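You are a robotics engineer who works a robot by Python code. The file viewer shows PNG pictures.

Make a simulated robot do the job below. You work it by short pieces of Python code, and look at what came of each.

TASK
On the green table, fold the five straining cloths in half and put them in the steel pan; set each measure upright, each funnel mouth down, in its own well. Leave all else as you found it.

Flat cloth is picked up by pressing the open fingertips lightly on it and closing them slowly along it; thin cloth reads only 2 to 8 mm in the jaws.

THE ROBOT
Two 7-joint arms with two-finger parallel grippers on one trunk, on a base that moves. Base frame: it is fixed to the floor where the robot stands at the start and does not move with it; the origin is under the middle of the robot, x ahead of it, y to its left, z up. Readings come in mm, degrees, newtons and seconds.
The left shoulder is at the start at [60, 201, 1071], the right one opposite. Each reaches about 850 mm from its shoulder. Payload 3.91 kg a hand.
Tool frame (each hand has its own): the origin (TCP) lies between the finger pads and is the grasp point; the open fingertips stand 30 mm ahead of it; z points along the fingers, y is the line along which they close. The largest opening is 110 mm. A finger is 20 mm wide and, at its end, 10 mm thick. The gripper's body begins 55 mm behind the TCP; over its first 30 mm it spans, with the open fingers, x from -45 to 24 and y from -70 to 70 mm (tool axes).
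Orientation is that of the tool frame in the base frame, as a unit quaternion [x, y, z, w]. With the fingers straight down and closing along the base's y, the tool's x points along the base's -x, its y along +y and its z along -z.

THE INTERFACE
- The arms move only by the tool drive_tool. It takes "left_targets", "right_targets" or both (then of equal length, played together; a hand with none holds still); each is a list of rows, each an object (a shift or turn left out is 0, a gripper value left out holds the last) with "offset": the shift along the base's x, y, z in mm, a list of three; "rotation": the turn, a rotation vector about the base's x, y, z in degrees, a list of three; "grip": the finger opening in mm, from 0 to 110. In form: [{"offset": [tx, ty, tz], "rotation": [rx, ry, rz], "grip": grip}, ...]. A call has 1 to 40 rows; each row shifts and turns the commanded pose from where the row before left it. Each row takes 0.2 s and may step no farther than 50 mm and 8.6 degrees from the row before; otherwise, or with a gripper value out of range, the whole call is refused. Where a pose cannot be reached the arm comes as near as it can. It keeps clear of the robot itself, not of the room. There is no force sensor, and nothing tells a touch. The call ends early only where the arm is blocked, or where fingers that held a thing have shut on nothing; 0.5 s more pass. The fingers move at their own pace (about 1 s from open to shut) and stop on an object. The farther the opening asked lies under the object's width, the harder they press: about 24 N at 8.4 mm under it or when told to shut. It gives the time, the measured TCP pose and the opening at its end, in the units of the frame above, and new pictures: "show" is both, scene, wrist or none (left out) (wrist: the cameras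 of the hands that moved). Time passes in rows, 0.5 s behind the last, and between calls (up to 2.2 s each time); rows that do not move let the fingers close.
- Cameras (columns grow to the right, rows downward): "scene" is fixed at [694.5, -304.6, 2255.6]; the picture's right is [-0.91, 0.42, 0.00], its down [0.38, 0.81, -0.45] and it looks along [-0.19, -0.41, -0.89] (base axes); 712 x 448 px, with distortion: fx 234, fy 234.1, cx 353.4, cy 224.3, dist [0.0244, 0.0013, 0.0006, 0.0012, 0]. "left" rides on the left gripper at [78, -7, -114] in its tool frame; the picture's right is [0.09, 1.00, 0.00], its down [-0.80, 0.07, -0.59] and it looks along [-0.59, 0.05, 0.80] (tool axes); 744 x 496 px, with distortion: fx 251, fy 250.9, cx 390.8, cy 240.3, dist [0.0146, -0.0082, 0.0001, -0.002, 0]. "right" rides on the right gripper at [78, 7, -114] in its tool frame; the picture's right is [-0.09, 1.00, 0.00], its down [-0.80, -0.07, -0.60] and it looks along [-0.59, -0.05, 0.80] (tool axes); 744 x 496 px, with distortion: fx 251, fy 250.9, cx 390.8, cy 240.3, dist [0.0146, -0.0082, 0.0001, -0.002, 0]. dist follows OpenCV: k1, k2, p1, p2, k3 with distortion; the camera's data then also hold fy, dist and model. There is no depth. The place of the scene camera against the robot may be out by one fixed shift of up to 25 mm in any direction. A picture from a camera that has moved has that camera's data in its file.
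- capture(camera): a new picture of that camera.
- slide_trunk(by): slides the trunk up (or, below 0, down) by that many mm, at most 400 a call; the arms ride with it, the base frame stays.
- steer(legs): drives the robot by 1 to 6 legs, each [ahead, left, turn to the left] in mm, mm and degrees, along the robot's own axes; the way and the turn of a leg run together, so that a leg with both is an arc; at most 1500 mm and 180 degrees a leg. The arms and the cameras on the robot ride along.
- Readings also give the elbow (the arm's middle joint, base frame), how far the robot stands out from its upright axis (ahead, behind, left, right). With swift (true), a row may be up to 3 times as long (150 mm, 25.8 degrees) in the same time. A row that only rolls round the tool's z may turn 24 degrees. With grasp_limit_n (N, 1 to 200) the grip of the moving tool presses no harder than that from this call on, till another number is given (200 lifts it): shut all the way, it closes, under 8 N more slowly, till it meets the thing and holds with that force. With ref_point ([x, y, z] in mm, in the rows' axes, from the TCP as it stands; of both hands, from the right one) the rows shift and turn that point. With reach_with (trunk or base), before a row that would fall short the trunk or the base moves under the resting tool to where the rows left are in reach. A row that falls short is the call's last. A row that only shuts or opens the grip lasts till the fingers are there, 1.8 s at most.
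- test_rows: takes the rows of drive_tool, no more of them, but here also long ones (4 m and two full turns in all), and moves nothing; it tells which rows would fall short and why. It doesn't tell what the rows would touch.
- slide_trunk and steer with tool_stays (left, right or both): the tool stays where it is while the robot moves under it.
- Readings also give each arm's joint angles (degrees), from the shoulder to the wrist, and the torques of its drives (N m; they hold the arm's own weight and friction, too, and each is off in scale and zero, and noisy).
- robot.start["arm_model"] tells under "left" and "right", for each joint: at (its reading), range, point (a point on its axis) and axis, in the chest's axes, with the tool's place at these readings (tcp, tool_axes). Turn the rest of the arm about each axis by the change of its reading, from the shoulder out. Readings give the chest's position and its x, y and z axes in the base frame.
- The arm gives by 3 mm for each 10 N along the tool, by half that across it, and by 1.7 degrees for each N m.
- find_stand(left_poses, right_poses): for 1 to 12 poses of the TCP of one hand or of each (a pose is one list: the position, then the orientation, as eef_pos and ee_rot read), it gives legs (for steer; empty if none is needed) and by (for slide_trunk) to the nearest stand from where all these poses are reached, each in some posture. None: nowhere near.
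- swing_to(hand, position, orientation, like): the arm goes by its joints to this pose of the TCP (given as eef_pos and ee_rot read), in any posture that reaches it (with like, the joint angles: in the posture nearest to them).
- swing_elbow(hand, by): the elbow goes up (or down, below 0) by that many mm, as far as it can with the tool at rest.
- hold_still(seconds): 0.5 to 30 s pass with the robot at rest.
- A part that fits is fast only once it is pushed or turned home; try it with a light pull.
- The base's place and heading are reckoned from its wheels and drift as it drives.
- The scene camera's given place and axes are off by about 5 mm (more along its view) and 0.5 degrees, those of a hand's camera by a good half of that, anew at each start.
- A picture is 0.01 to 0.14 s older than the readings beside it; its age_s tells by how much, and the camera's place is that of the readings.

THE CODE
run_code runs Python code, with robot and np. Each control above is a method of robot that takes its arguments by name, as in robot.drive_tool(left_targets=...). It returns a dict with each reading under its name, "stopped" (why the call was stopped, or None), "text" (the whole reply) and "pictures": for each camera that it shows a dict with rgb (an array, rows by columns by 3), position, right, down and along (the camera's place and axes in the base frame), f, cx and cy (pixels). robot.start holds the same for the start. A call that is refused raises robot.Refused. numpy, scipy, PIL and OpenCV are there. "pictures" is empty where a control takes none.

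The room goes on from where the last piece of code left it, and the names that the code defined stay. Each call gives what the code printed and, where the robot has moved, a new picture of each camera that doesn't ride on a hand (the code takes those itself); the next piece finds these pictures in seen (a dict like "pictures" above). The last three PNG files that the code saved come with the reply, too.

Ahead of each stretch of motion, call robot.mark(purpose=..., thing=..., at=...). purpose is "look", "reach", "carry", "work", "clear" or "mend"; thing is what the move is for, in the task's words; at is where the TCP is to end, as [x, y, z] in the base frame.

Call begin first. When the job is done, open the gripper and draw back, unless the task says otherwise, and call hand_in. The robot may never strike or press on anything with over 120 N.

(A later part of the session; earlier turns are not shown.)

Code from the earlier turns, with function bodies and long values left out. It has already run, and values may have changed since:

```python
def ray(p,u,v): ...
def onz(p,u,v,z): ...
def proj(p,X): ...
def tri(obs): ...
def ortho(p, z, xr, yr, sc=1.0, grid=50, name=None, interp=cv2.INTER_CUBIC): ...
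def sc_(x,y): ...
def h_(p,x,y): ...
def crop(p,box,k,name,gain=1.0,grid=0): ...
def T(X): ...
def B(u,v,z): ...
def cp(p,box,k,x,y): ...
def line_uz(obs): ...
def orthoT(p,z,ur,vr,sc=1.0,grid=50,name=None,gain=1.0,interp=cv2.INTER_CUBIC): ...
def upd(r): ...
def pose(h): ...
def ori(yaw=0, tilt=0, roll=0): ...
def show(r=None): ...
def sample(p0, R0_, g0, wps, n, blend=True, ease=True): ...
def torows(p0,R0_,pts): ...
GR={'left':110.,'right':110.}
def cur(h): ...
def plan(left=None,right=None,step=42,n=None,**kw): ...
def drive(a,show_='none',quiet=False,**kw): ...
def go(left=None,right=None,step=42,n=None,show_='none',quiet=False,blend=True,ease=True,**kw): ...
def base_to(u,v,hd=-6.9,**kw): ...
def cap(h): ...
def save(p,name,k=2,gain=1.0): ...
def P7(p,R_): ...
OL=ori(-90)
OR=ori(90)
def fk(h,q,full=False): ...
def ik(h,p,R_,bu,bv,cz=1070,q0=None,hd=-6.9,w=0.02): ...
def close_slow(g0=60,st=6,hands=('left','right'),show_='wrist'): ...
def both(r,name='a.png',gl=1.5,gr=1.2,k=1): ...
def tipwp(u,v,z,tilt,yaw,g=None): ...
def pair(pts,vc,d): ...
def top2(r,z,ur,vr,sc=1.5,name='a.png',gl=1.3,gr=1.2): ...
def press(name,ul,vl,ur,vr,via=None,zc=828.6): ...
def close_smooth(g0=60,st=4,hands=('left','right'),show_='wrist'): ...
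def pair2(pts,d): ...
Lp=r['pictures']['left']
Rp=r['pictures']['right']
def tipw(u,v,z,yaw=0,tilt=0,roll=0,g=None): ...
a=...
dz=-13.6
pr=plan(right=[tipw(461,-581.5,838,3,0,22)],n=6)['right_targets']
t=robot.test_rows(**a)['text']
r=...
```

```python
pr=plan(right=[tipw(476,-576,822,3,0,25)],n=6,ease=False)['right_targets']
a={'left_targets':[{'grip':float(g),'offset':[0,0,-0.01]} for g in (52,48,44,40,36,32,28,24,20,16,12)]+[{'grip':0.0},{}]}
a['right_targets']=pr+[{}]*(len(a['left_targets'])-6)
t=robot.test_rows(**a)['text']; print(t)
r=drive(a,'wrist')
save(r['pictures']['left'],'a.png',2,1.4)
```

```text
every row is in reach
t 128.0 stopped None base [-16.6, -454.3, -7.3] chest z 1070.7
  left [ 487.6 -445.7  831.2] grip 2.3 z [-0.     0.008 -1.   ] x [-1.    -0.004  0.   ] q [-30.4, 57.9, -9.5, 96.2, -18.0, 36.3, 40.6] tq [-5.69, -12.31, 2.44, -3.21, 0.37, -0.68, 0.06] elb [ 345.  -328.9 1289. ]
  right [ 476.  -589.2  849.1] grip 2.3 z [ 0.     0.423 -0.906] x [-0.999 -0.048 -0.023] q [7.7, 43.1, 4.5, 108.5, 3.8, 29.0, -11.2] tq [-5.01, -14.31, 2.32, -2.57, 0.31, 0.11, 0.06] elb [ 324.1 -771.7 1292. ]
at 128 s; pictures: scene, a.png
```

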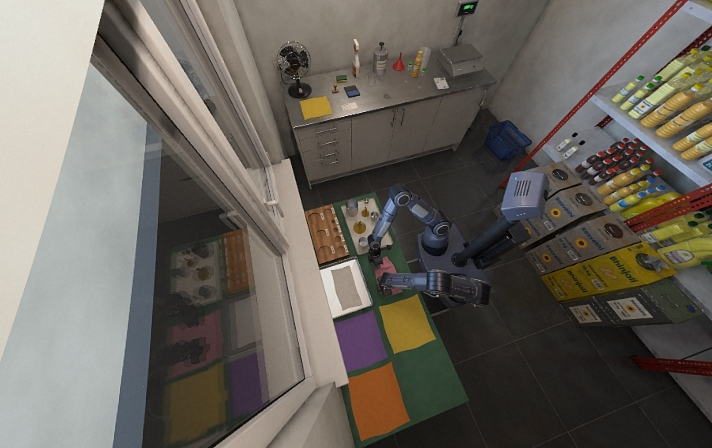

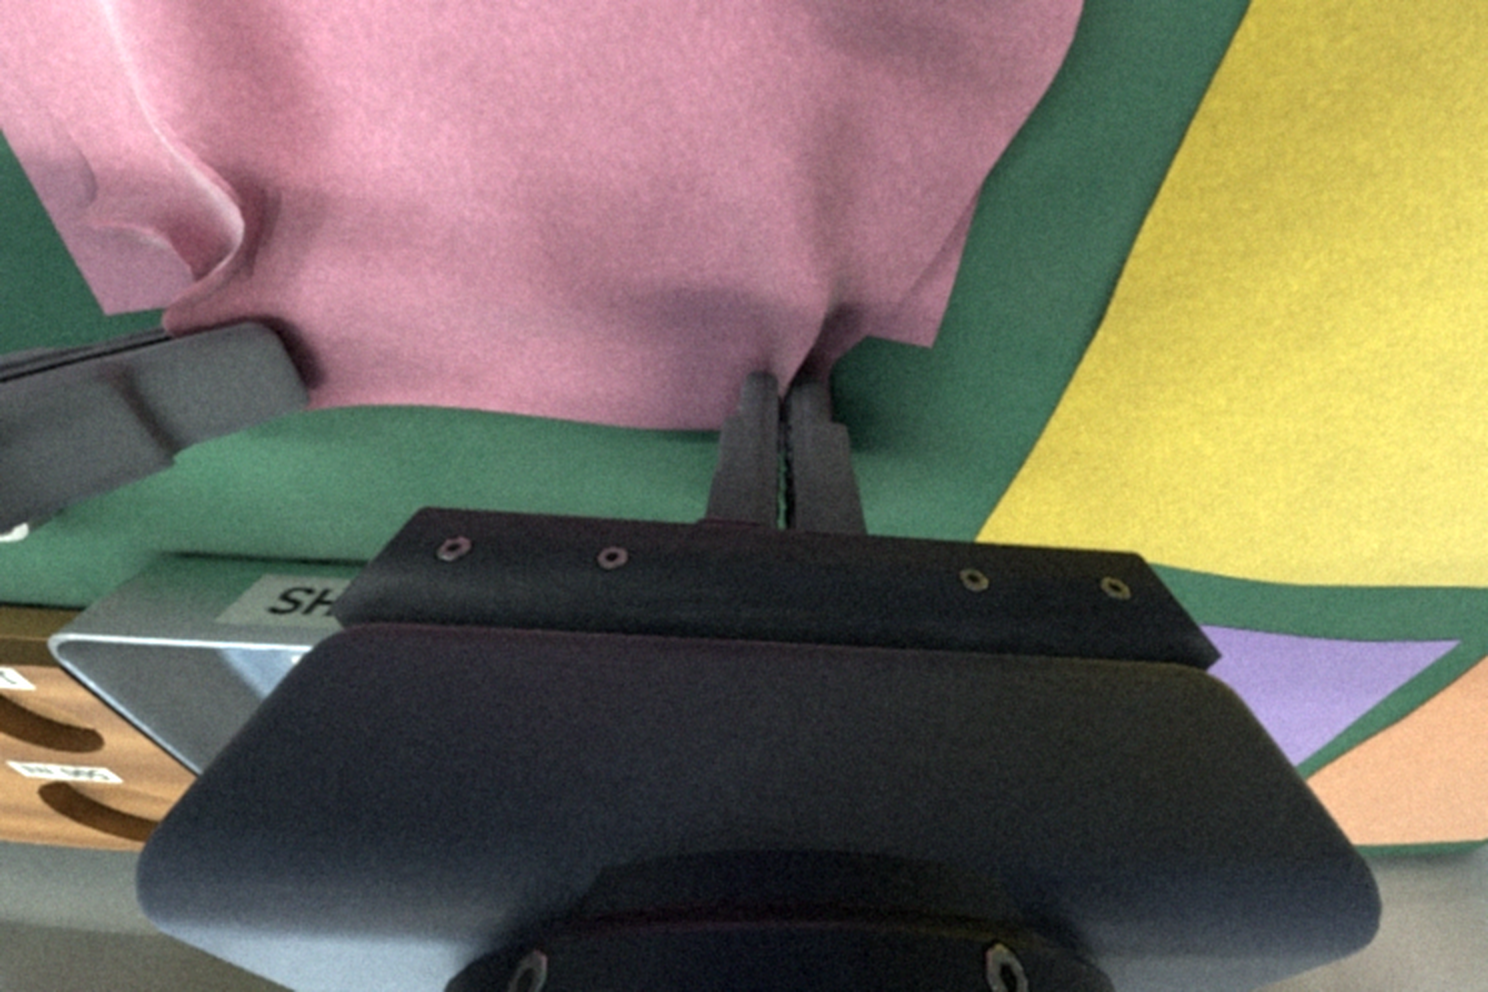

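```python
a=plan(left=[tipw(476,-445,830,0,0,-8),tipw(420,-440,905,0,0,-20)],right=[tipw(472,-577,834,2,0,25),tipw(420,-580,905,0,0,25)],step=16)
t=robot.test_rows(**a)['text']; print(t)
r=drive(a,'wrist')
save(r['pictures']['left'],'a.png',2,1.4);save(r['pictures']['right'],'b.png',2,1.2)
```

```text
every row is in reach
t 130.5 stopped None base [-16.6, -454.3, -7.3] chest z 1070.6
  left [ 420.2 -430.4  933.3] grip 2.3 z [-0.001 -0.343 -0.939] x [-1.    -0.     0.001] q [-14.6, 32.7, 6.7, 116.7, -7.1, 30.7, 26.7] tq [-4.35, -10.83, 2.19, -4.07, 0.2, -0.13, 0.09] elb [ 276.1 -200.3 1354. ]
  right [ 420.4 -593.   932.2] grip 2.3 z [-0.001  0.421 -0.907] x [-1.    -0.003 -0.001] q [4.2, 24.9, 4.4, 119.7, 5.1, 35.6, -5.0] tq [-3.3, -10.23, 1.67, -3.5, 0.32, 0.16, 0.02] elb [ 237.5 -772.1 1355. ]
at 131 s; pictures: scene, a.png, b.png
```

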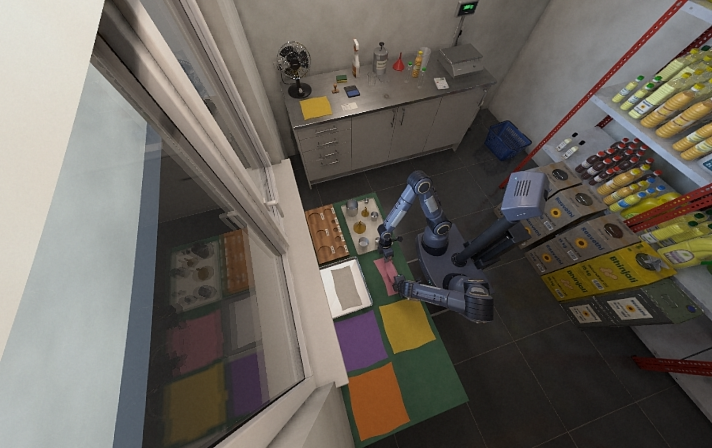

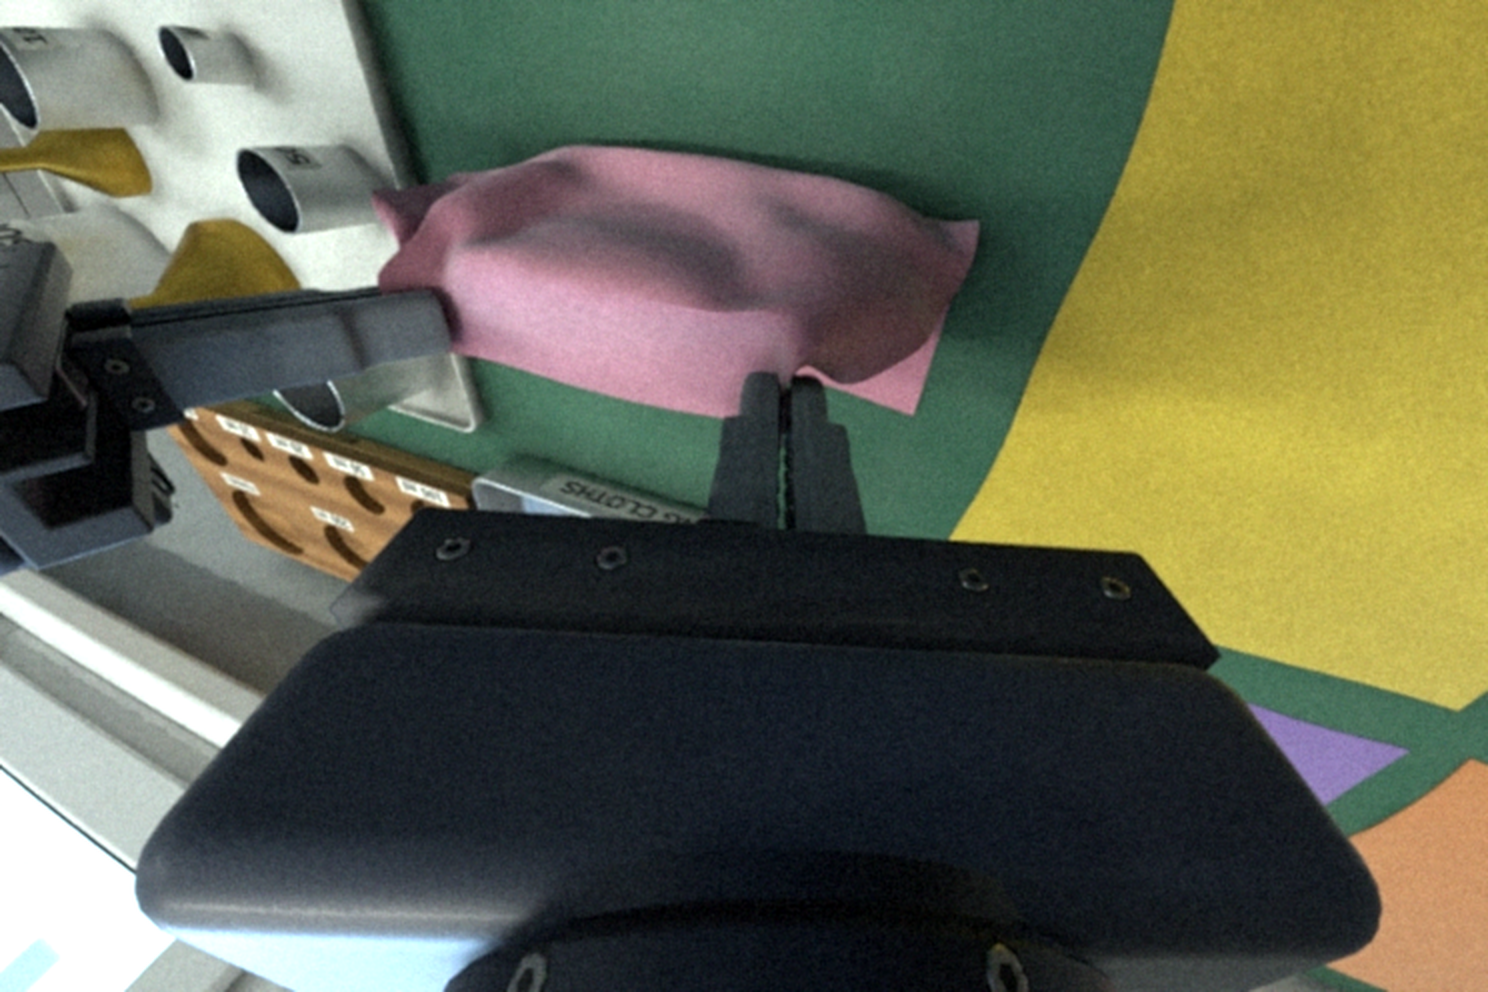

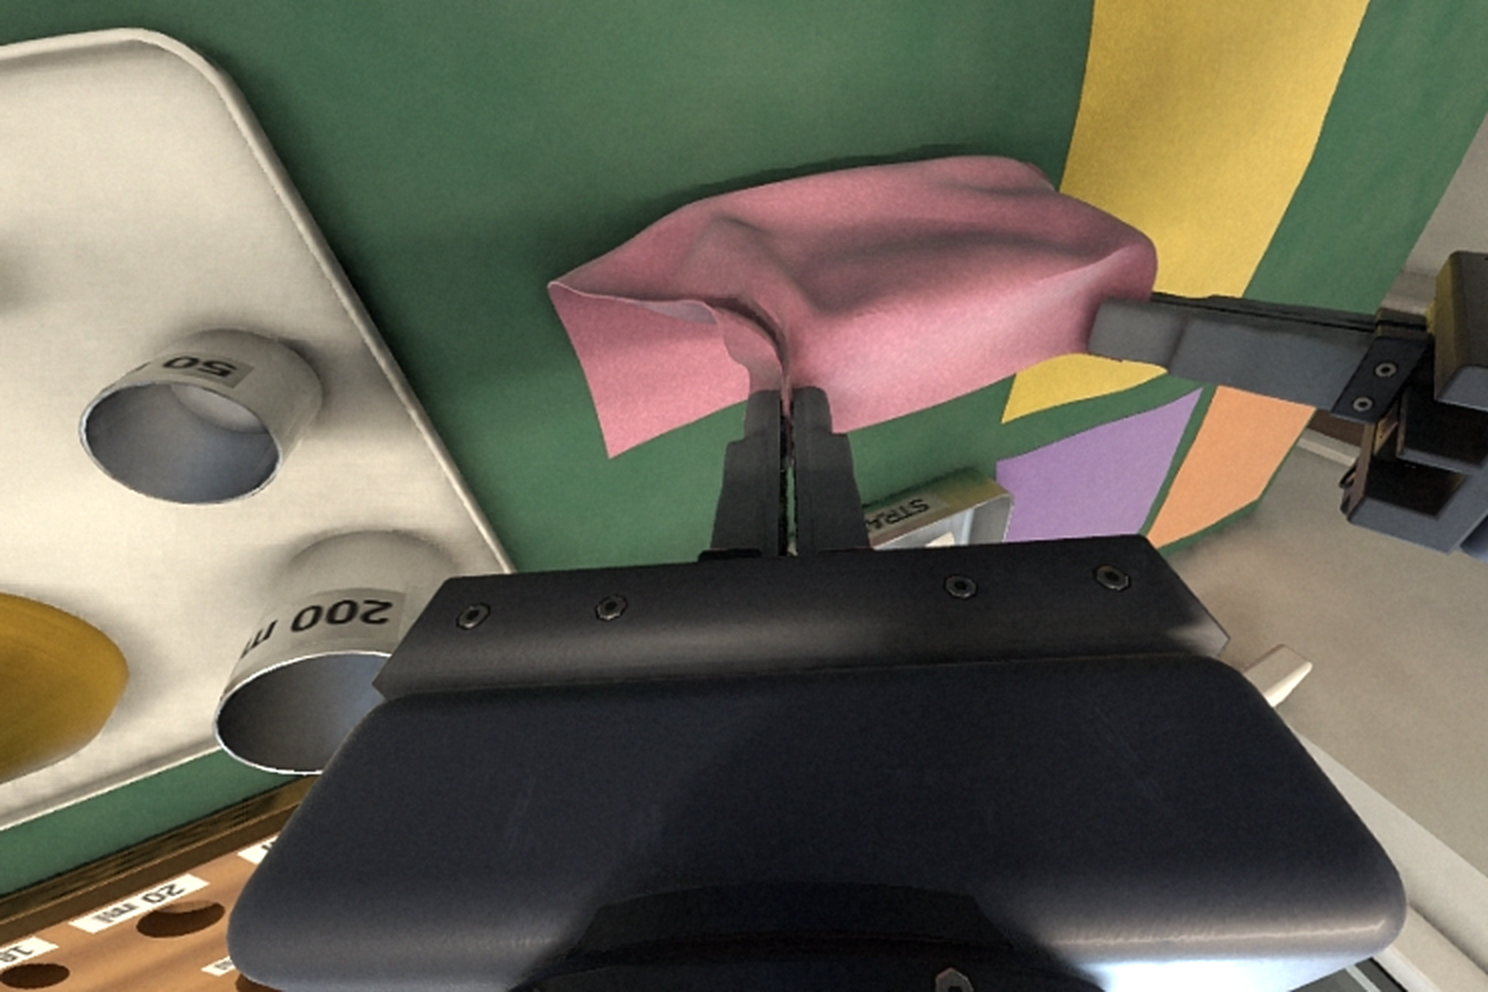

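```python
def pair3(pts,d,roll=27):
    return dict(left=[tipw(u,v+d,z,0,t,-roll) for u,v,z,t in pts],right=[tipw(u,v-d,z,0,t,roll) for u,v,z,t in pts])
a=plan(**pair3([(375,-508,985,0),(345,-505,1050,0),(318,-505,1062,0)],71.5),step=24)
t=robot.test_rows(**a)['text']; print(t)
r=drive(a,'wrist')
save(r['pictures']['left'],'a.png',2,1.4);save(r['pictures']['right'],'b.png',2,1.2);crop(cap('scene'),(350,230,450,320),10,'c.png',1.3);
```

```text
every row is in reach
t 132.8 stopped None base [-16.6, -454.3, -7.3] chest z 1070.6
  left [ 317.5 -420.1 1089.6] grip 2.3 z [ 0.004 -0.454 -0.891] x [-1.    -0.002 -0.004] q [-13.7, -0.3, 18.3, 124.0, 7.3, 52.5, 28.2] tq [-1.38, -3.83, 1.14, -6.1, 0.24, -0.01, -0.01] elb [  97.2 -137.3 1388. ]
  right [ 316.6 -589.7 1089.2] grip 2.3 z [ 0.002  0.458 -0.889] x [-1.     0.001 -0.001] q [-0.8, -9.7, 9.4, 125.3, 9.6, 63.4, 5.6] tq [-0.53, -2.2, 0.75, -5.79, 0.25, 0.06, 0.01] elb [  37.9 -771.  1384. ]
at 136 s; pictures: scene, a.png, b.png, c.png
```

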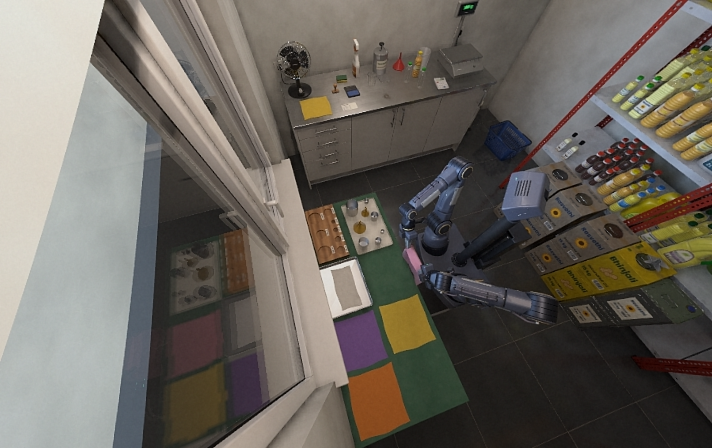

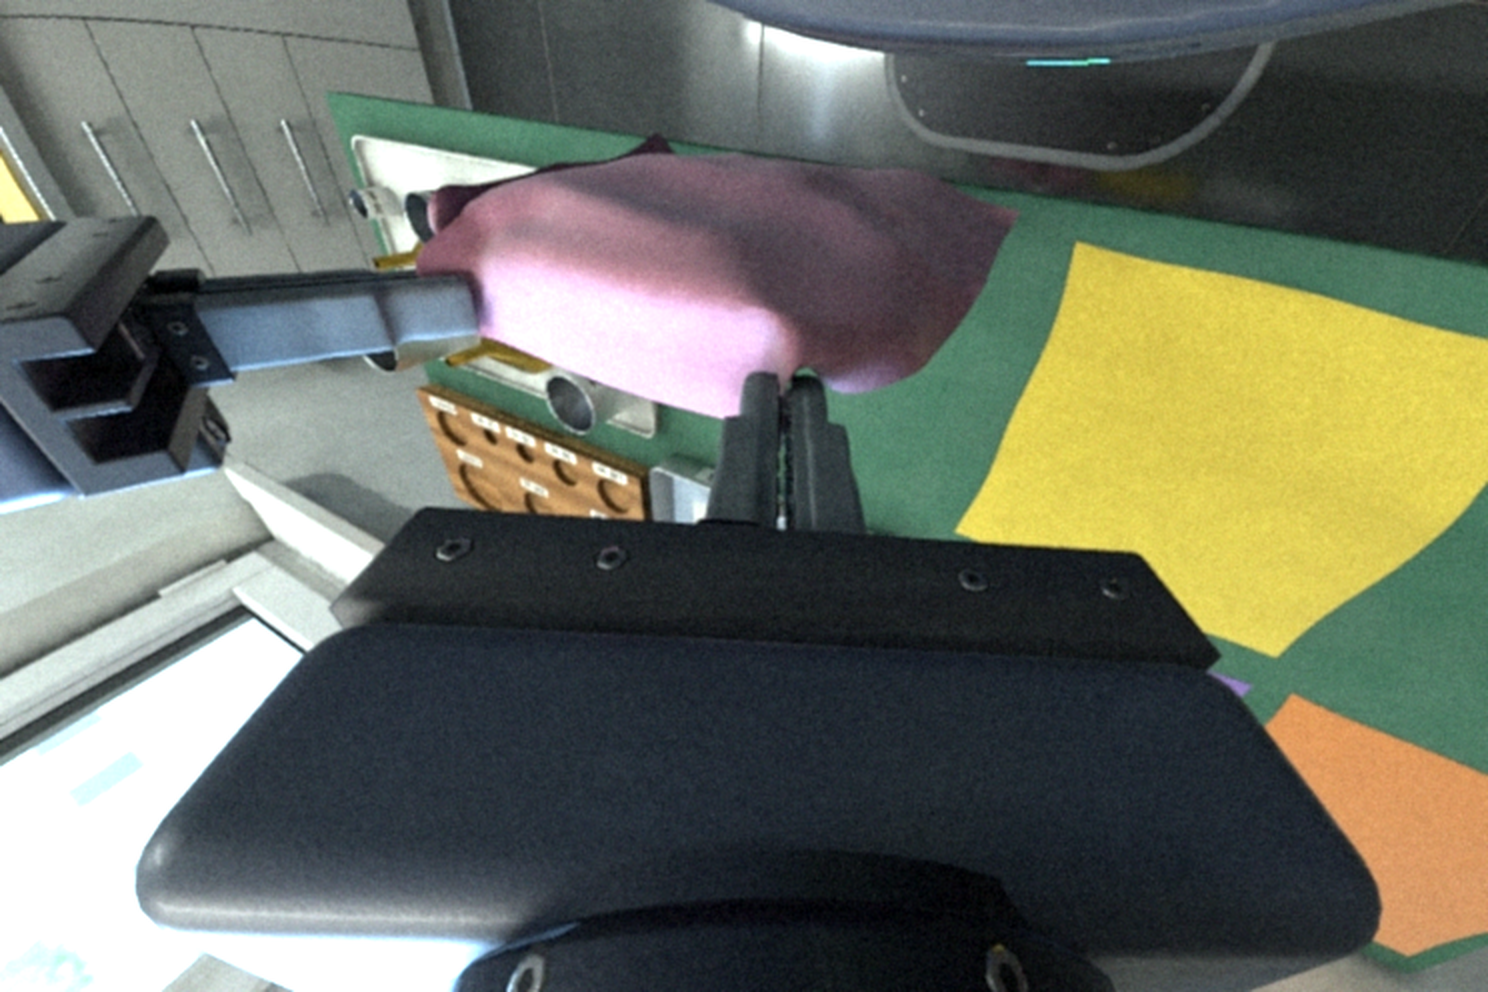

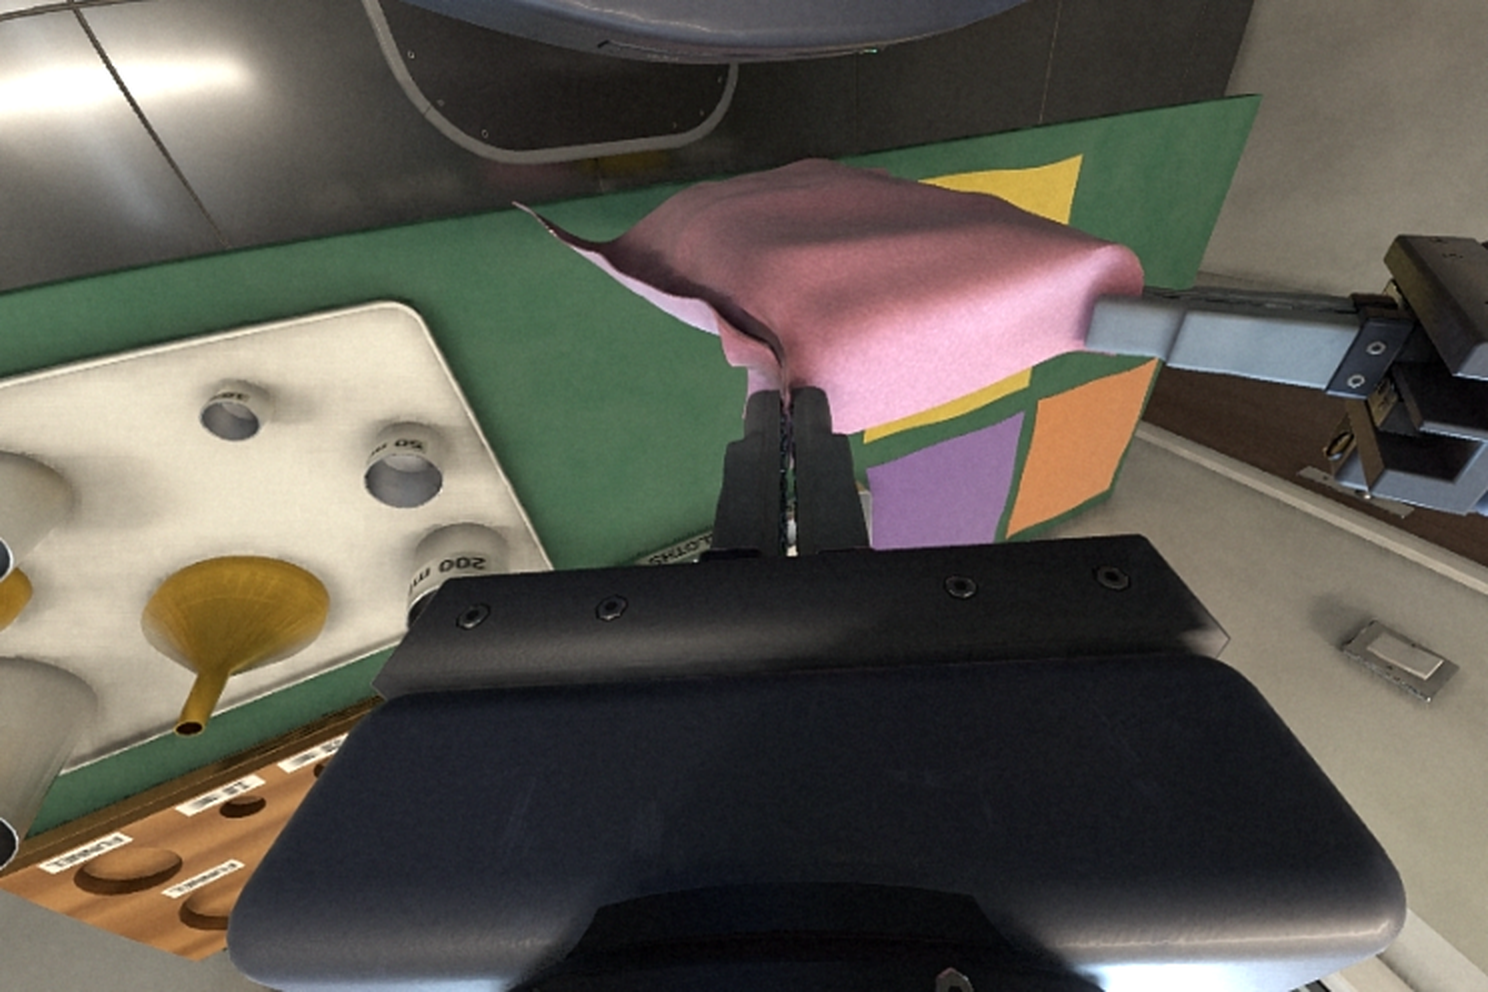

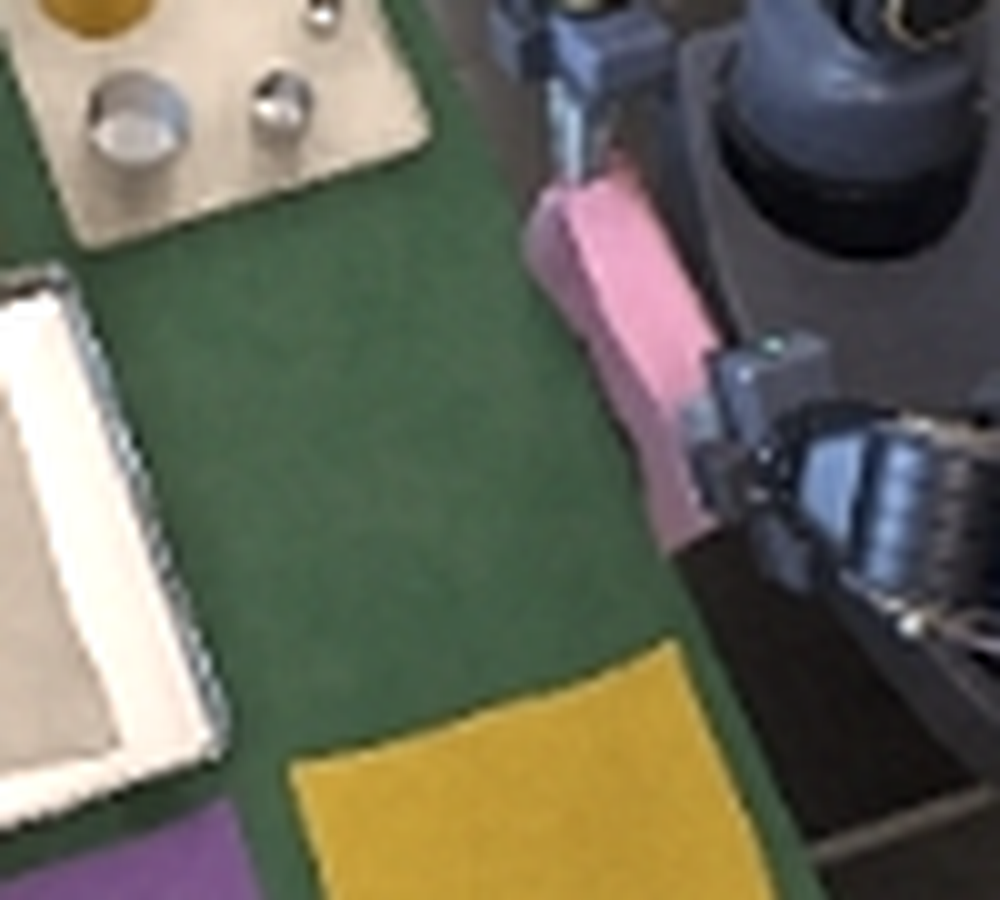

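```python
a=plan(**pair3([(328,-505,1028,0),(372,-505,998,0),(470,-505,895,0),(525,-505,838,0),(536,-505,820,0)],71.5),step=18)
t=robot.test_rows(**a)['text']; print(t)
r=drive(a,'wrist')
save(r['pictures']['left'],'a.png',2,1.4);save(r['pictures']['right'],'b.png',2,1.2);crop(cap('scene'),(350,230,450,320),10,'c.png',1.3);
```

```text
every row is in reach
t 140.3 stopped None base [-16.6, -454.3, -7.3] chest z 1070.5
  left [ 535.9 -419.8  846.3] grip 2.3 z [ 0.002 -0.454 -0.891] x [-1.    -0.002 -0.002] q [0.5, 53.9, 10.4, 94.3, -2.8, 31.1, 8.3] tq [-5.62, -16.7, 2.77, -3.1, 0.06, -0.11, 0.08] elb [ 371.9 -184.7 1257. ]
  right [ 535.9 -589.5  846.2] grip 2.3 z [-0.002  0.458 -0.889] x [-1.     0.     0.003] q [7.7, 49.1, 4.1, 94.8, 6.6, 37.2, -10.7] tq [-4.76, -17.08, 1.85, -3.37, 0.17, -0.03, 0.06] elb [ 348.5 -765.7 1267. ]
at 140 s; pictures: scene, a.png, b.png, c.png
```

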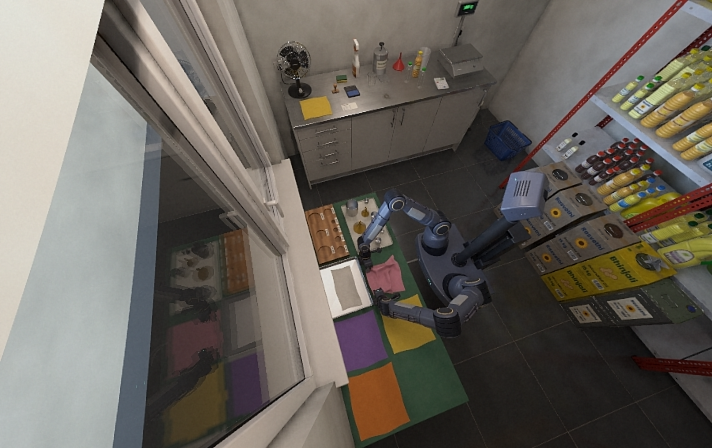

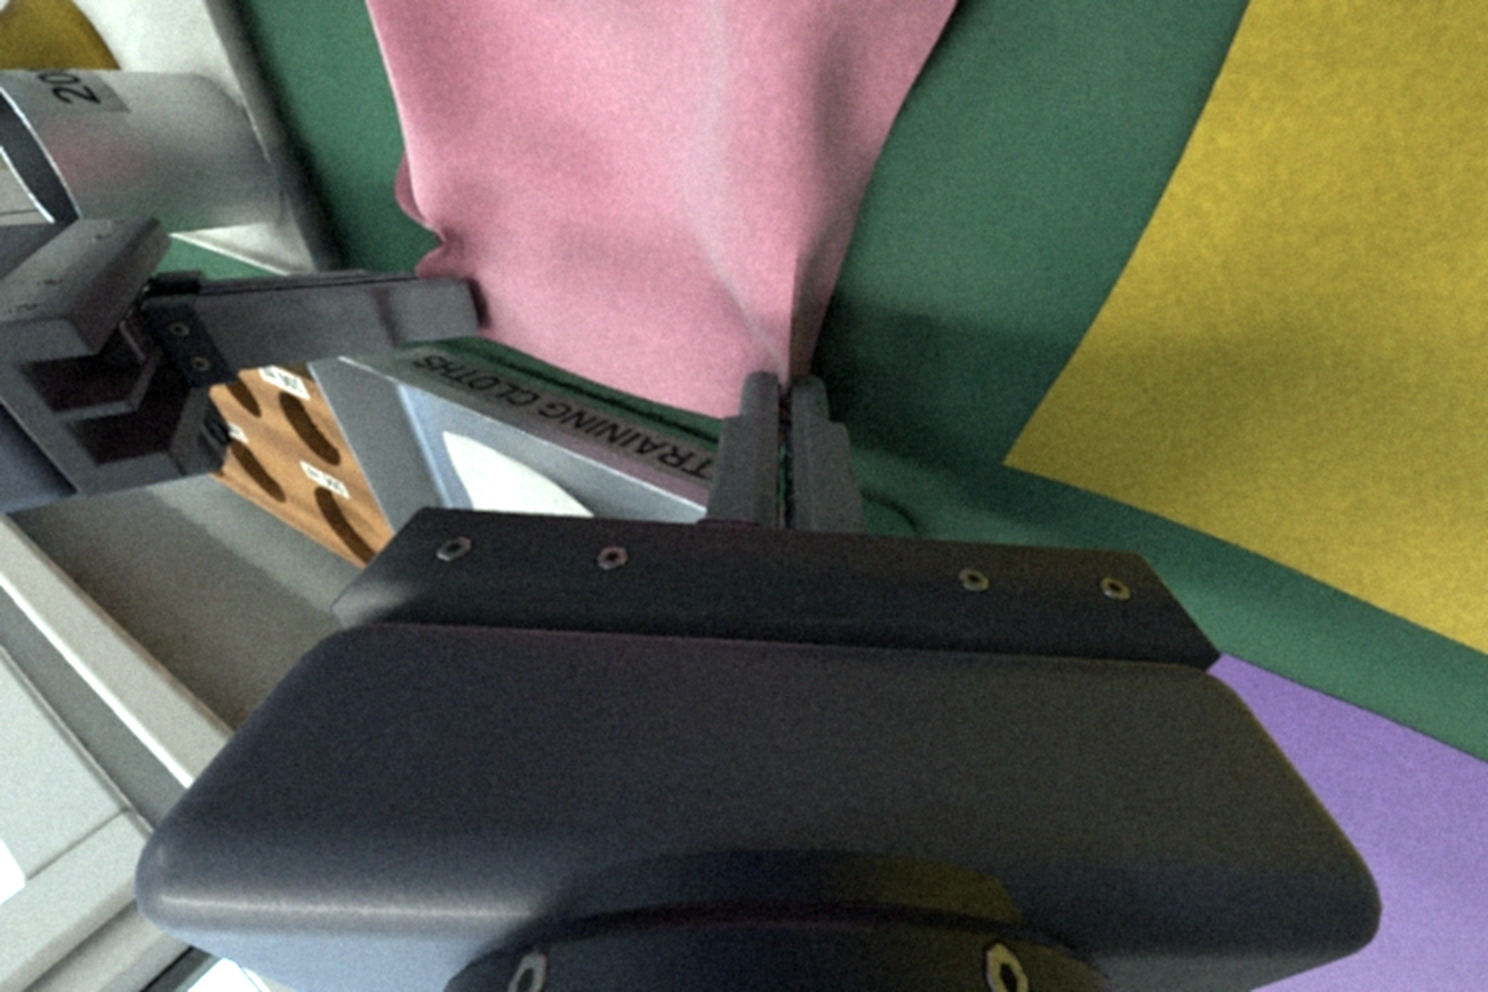

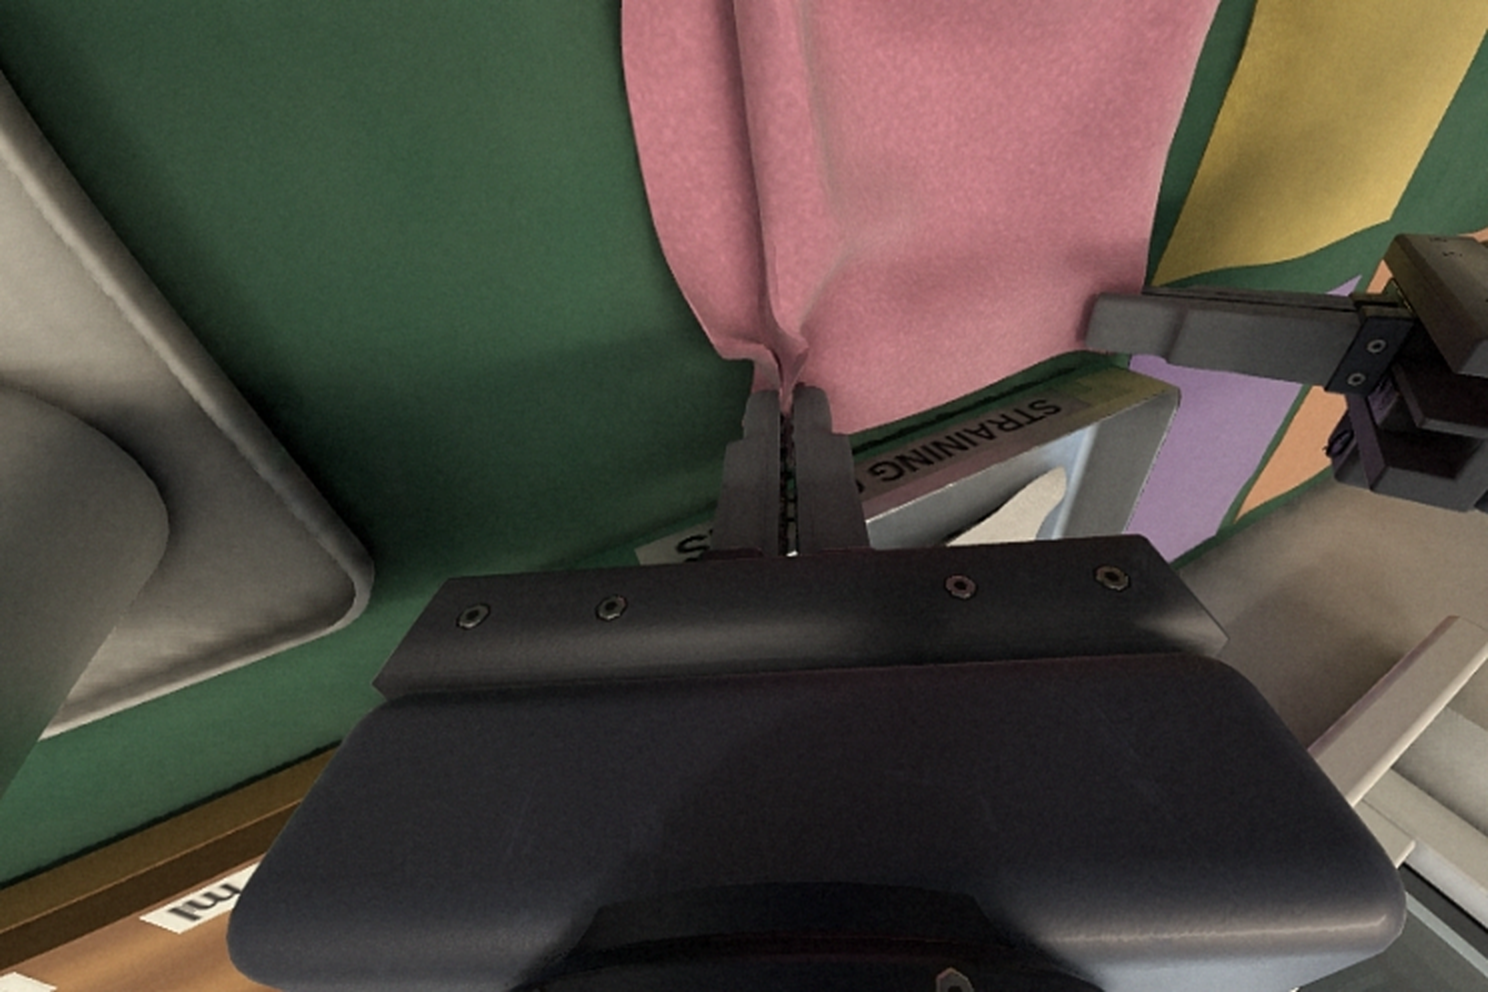

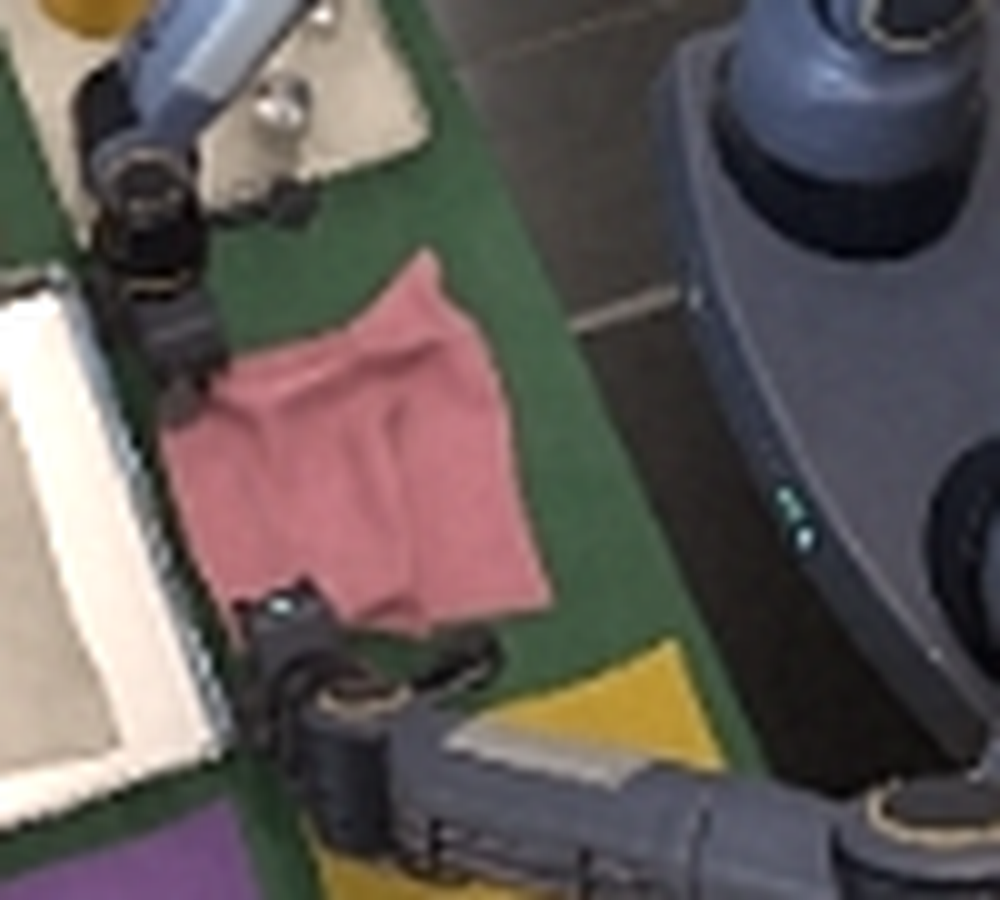

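```python
a=plan(left=[tipw(534,-422,845,0,0,-24,34),tipw(500,-400,900,-40,0,-10,60),tipw(440,-405,930,-90,0,0,90)],right=[tipw(534,-588,845,0,0,24,34),tipw(500,-605,905,40,0,10,60),tipw(440,-605,930,90,0,0,90)],step=44)
for k in a:
    for row in a[k]: row['grip']=max(row['grip'],24.0)
    a[k]=[{'grip':24.0}]+a[k]
t=robot.test_rows(**a)['text']; print(t)
r=drive(a,'wrist')
save(r['pictures']['left'],'a.png',2,1.4);save(r['pictures']['right'],'b.png',2,1.2);top2(r,802,(280,600),(-700,-320),2.0,'c.png')
```

```text
every row is in reach
t 144.2 stopped None base [-16.6, -454.3, -7.3] chest z 1070.5
  left [ 439.8 -404.8  959.6] grip 88.2 z [-0.001  0.001 -1.   ] x [0.001 1.    0.001] q [-13.7, 34.7, 17.0, 107.8, -34.1, 54.4, -37.1] tq [-3.99, -12.67, 2.76, -4.26, 0.07, -0.12, 0.09] elb [ 285.4 -202.2 1347. ]
  right [ 440.1 -605.1  959.8] grip 88.2 z [ 0.001 -0.001 -1.   ] x [ 0.004 -1.     0.001] q [-6.4, 25.8, 8.9, 113.2, -30.8, 50.9, -54.3] tq [-3.18, -10.59, 1.82, -4.81, 0.1, 0.14, -0.01] elb [ 241.3 -745.4 1362. ]
at 144 s; pictures: scene, a.png, b.png, c.png
```

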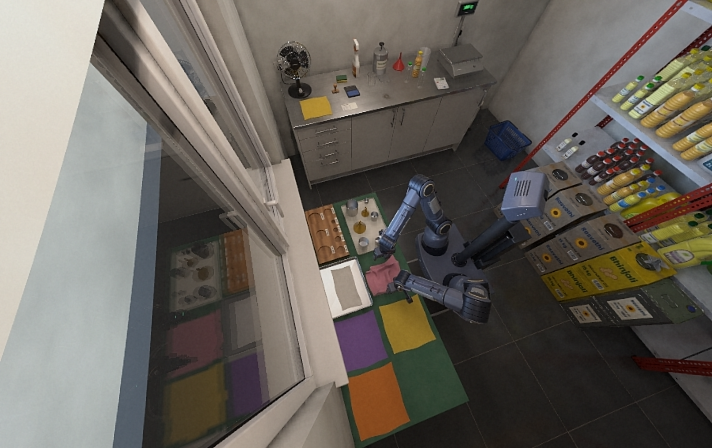

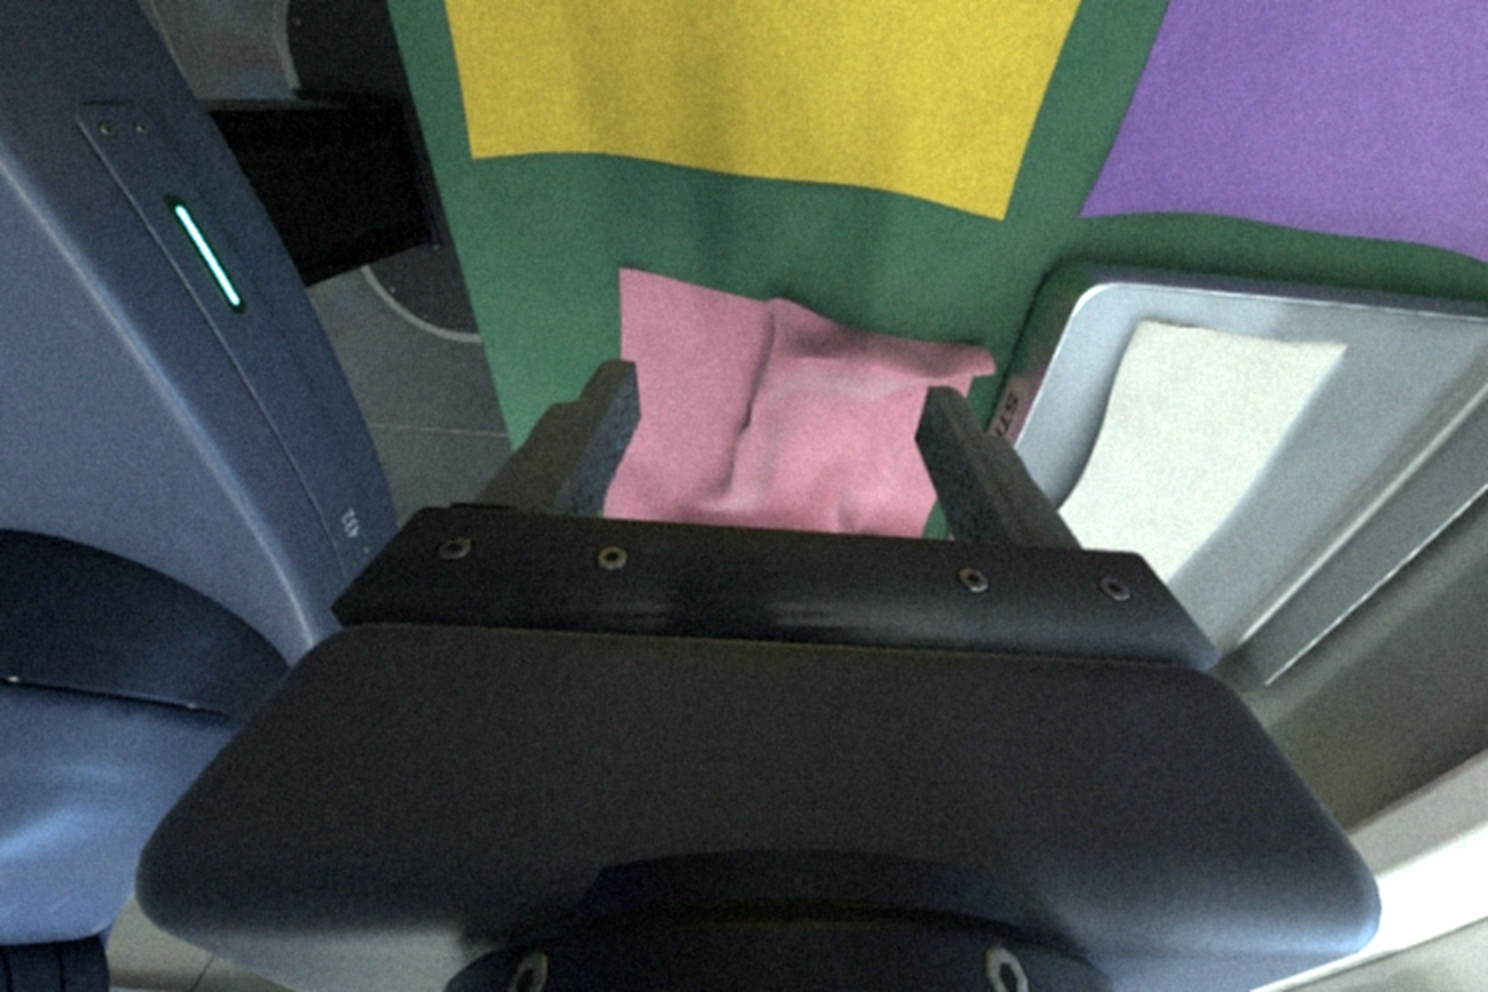

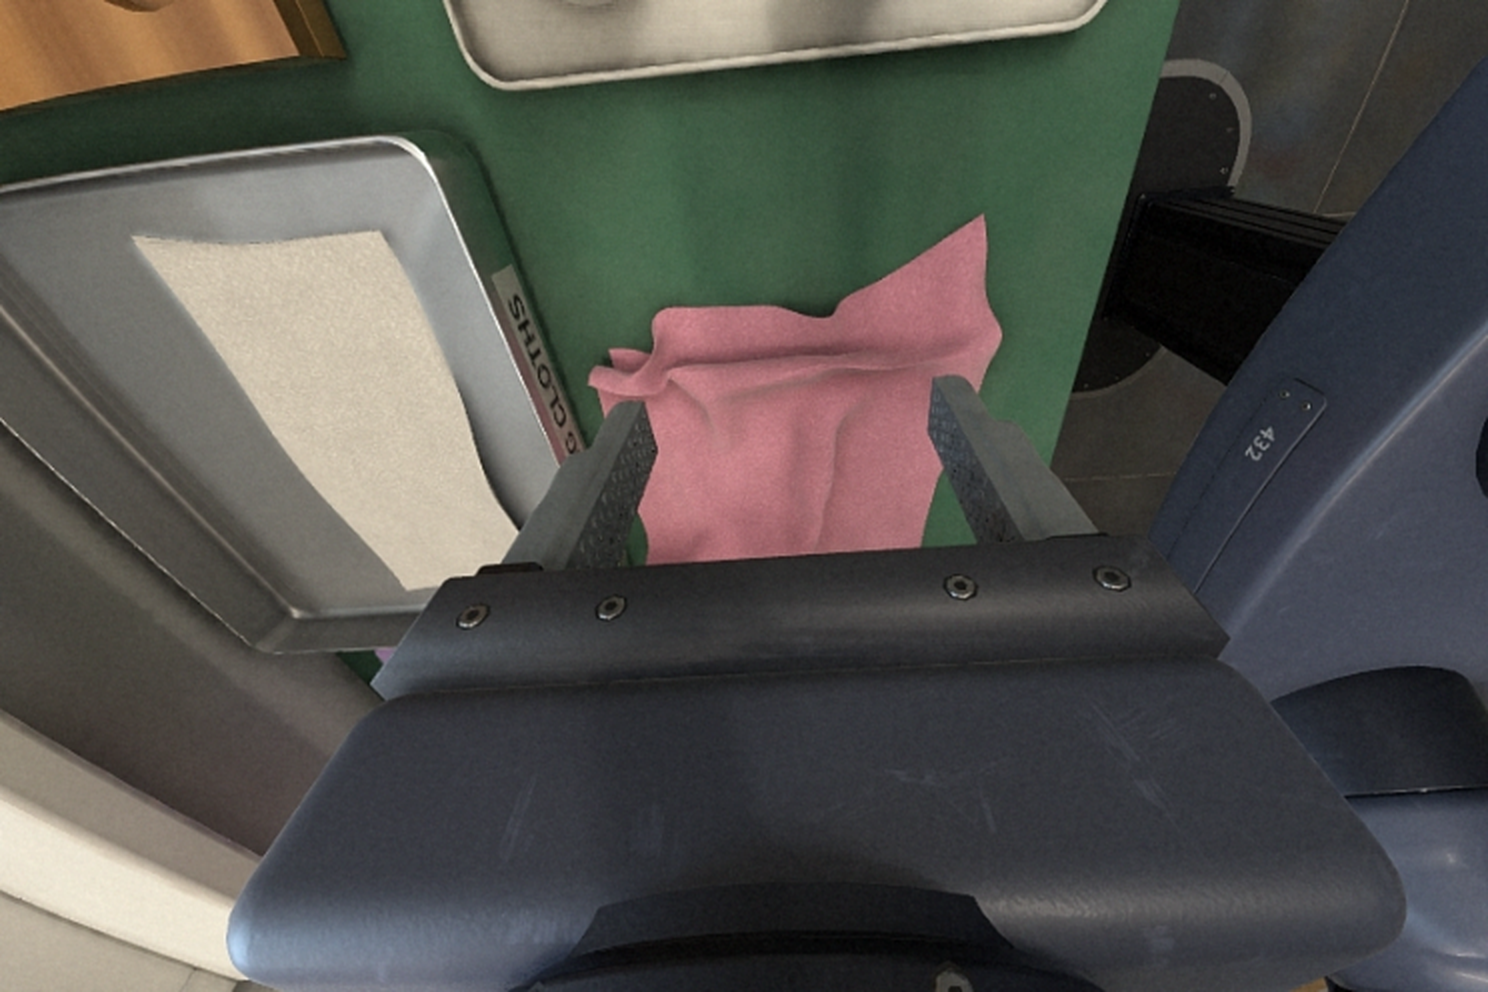

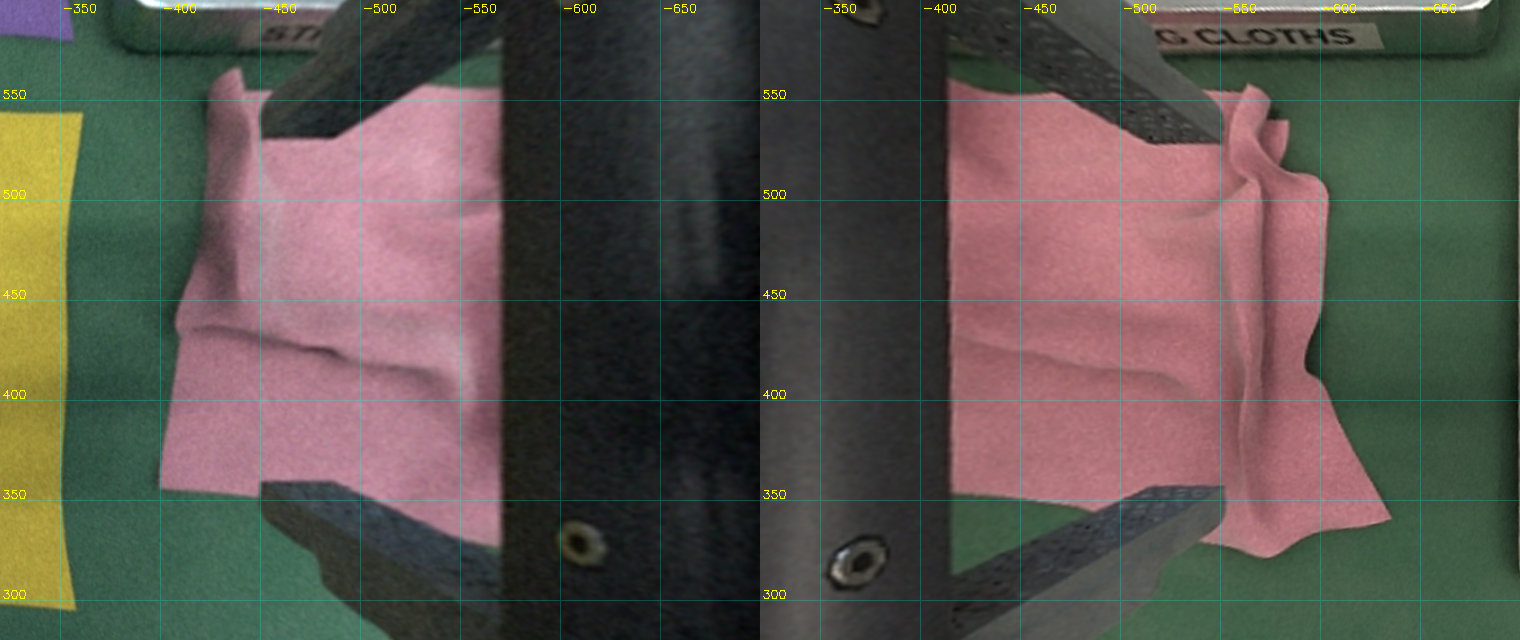

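```python
robot.mark(purpose='mend',thing='pink straining cloth: smooth it flat',at=list(B(307,-396,831)))
def down_rows(a,dz):
    for k in a: a[k]+=[{'offset':[0,0,dz*0.55]},{'offset':[0,0,dz*0.27]},{'offset':[0,0,dz*0.18]}]
    return a
a=plan(left=[(B(372,-415,880),OL,0),(B(370,-415,841),OL,0)],right=[(B(492,-591,880),OR,0),(B(493,-591,841),OR,0)],step=30)
for k in a:
    for i,row in enumerate(a[k]): row['grip']=0.0
a=down_rows(a,-12.2)
t=robot.test_rows(**a)['text']; print(t)
r=drive(a,'wrist'); top2(r,802,(280,600),(-700,-320),2.0,'a.png')
r=go(left=[(B(307,-396,828.8),OL)],right=[(B(487,-624,828.8),OR)],step=10,show_='wrist')
top2(r,802,(260,600),(-700,-320),2.0,'b.png');crop(cap('scene'),(350,230,450,320),10,'c.png',1.3);
```

```text
every row is in reach
t 146.3 stopped None base [-16.6, -454.3, -7.3] chest z 1070.9
  left [ 369.1 -414.8  831.2] grip 0.0 z [ 0.003  0.    -1.   ] x [-0.  1.  0.] q [-23.9, 49.2, 3.8, 122.1, -51.0, 27.2, -13.8] tq [-4.09, -10.17, 1.55, -0.83, 0.12, -0.29, 0.06] elb [ 332.6 -276.  1314. ]
  right [ 492.8 -591.1  831.4] grip 0.0 z [ 0.002  0.006 -1.   ] x [ 0.004 -1.    -0.006] q [-5.4, 48.9, 2.6, 103.7, -38.6, 36.3, -50.2] tq [-4.48, -11.48, 1.24, -2.24, 0.06, -0.12, 0.05] elb [ 349.  -711.2 1288. ]
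t 148.1 stopped None base [-16.6, -454.3, -7.3] chest z 1070.6
  left [ 309.5 -397.4  831.2] grip 0.0 z [ 0.009 -0.002 -1.   ] x [ 0.001  1.    -0.002] q [-34.6, 46.9, -4.7, 134.2, -57.7, 16.4, -0.8] tq [-3.24, -7.26, 0.67, 2.19, 0.26, 0.25, 0.09] elb [ 301.1 -307.1 1336. ]
  right [ 488.  -620.8  831.4] grip 0.0 z [ 0.004  0.01  -1.   ] x [ 0.004 -1.    -0.01 ] q [-1.4, 46.5, 2.5, 105.8, -39.1, 34.9, -53.8] tq [-1.76, -12.8, -1.18, -1.1, -0.5, 0.84, 0.04] elb [ 340.5 -732.4 1291. ]
at 148 s; pictures: scene, a.png, b.png, c.png
```

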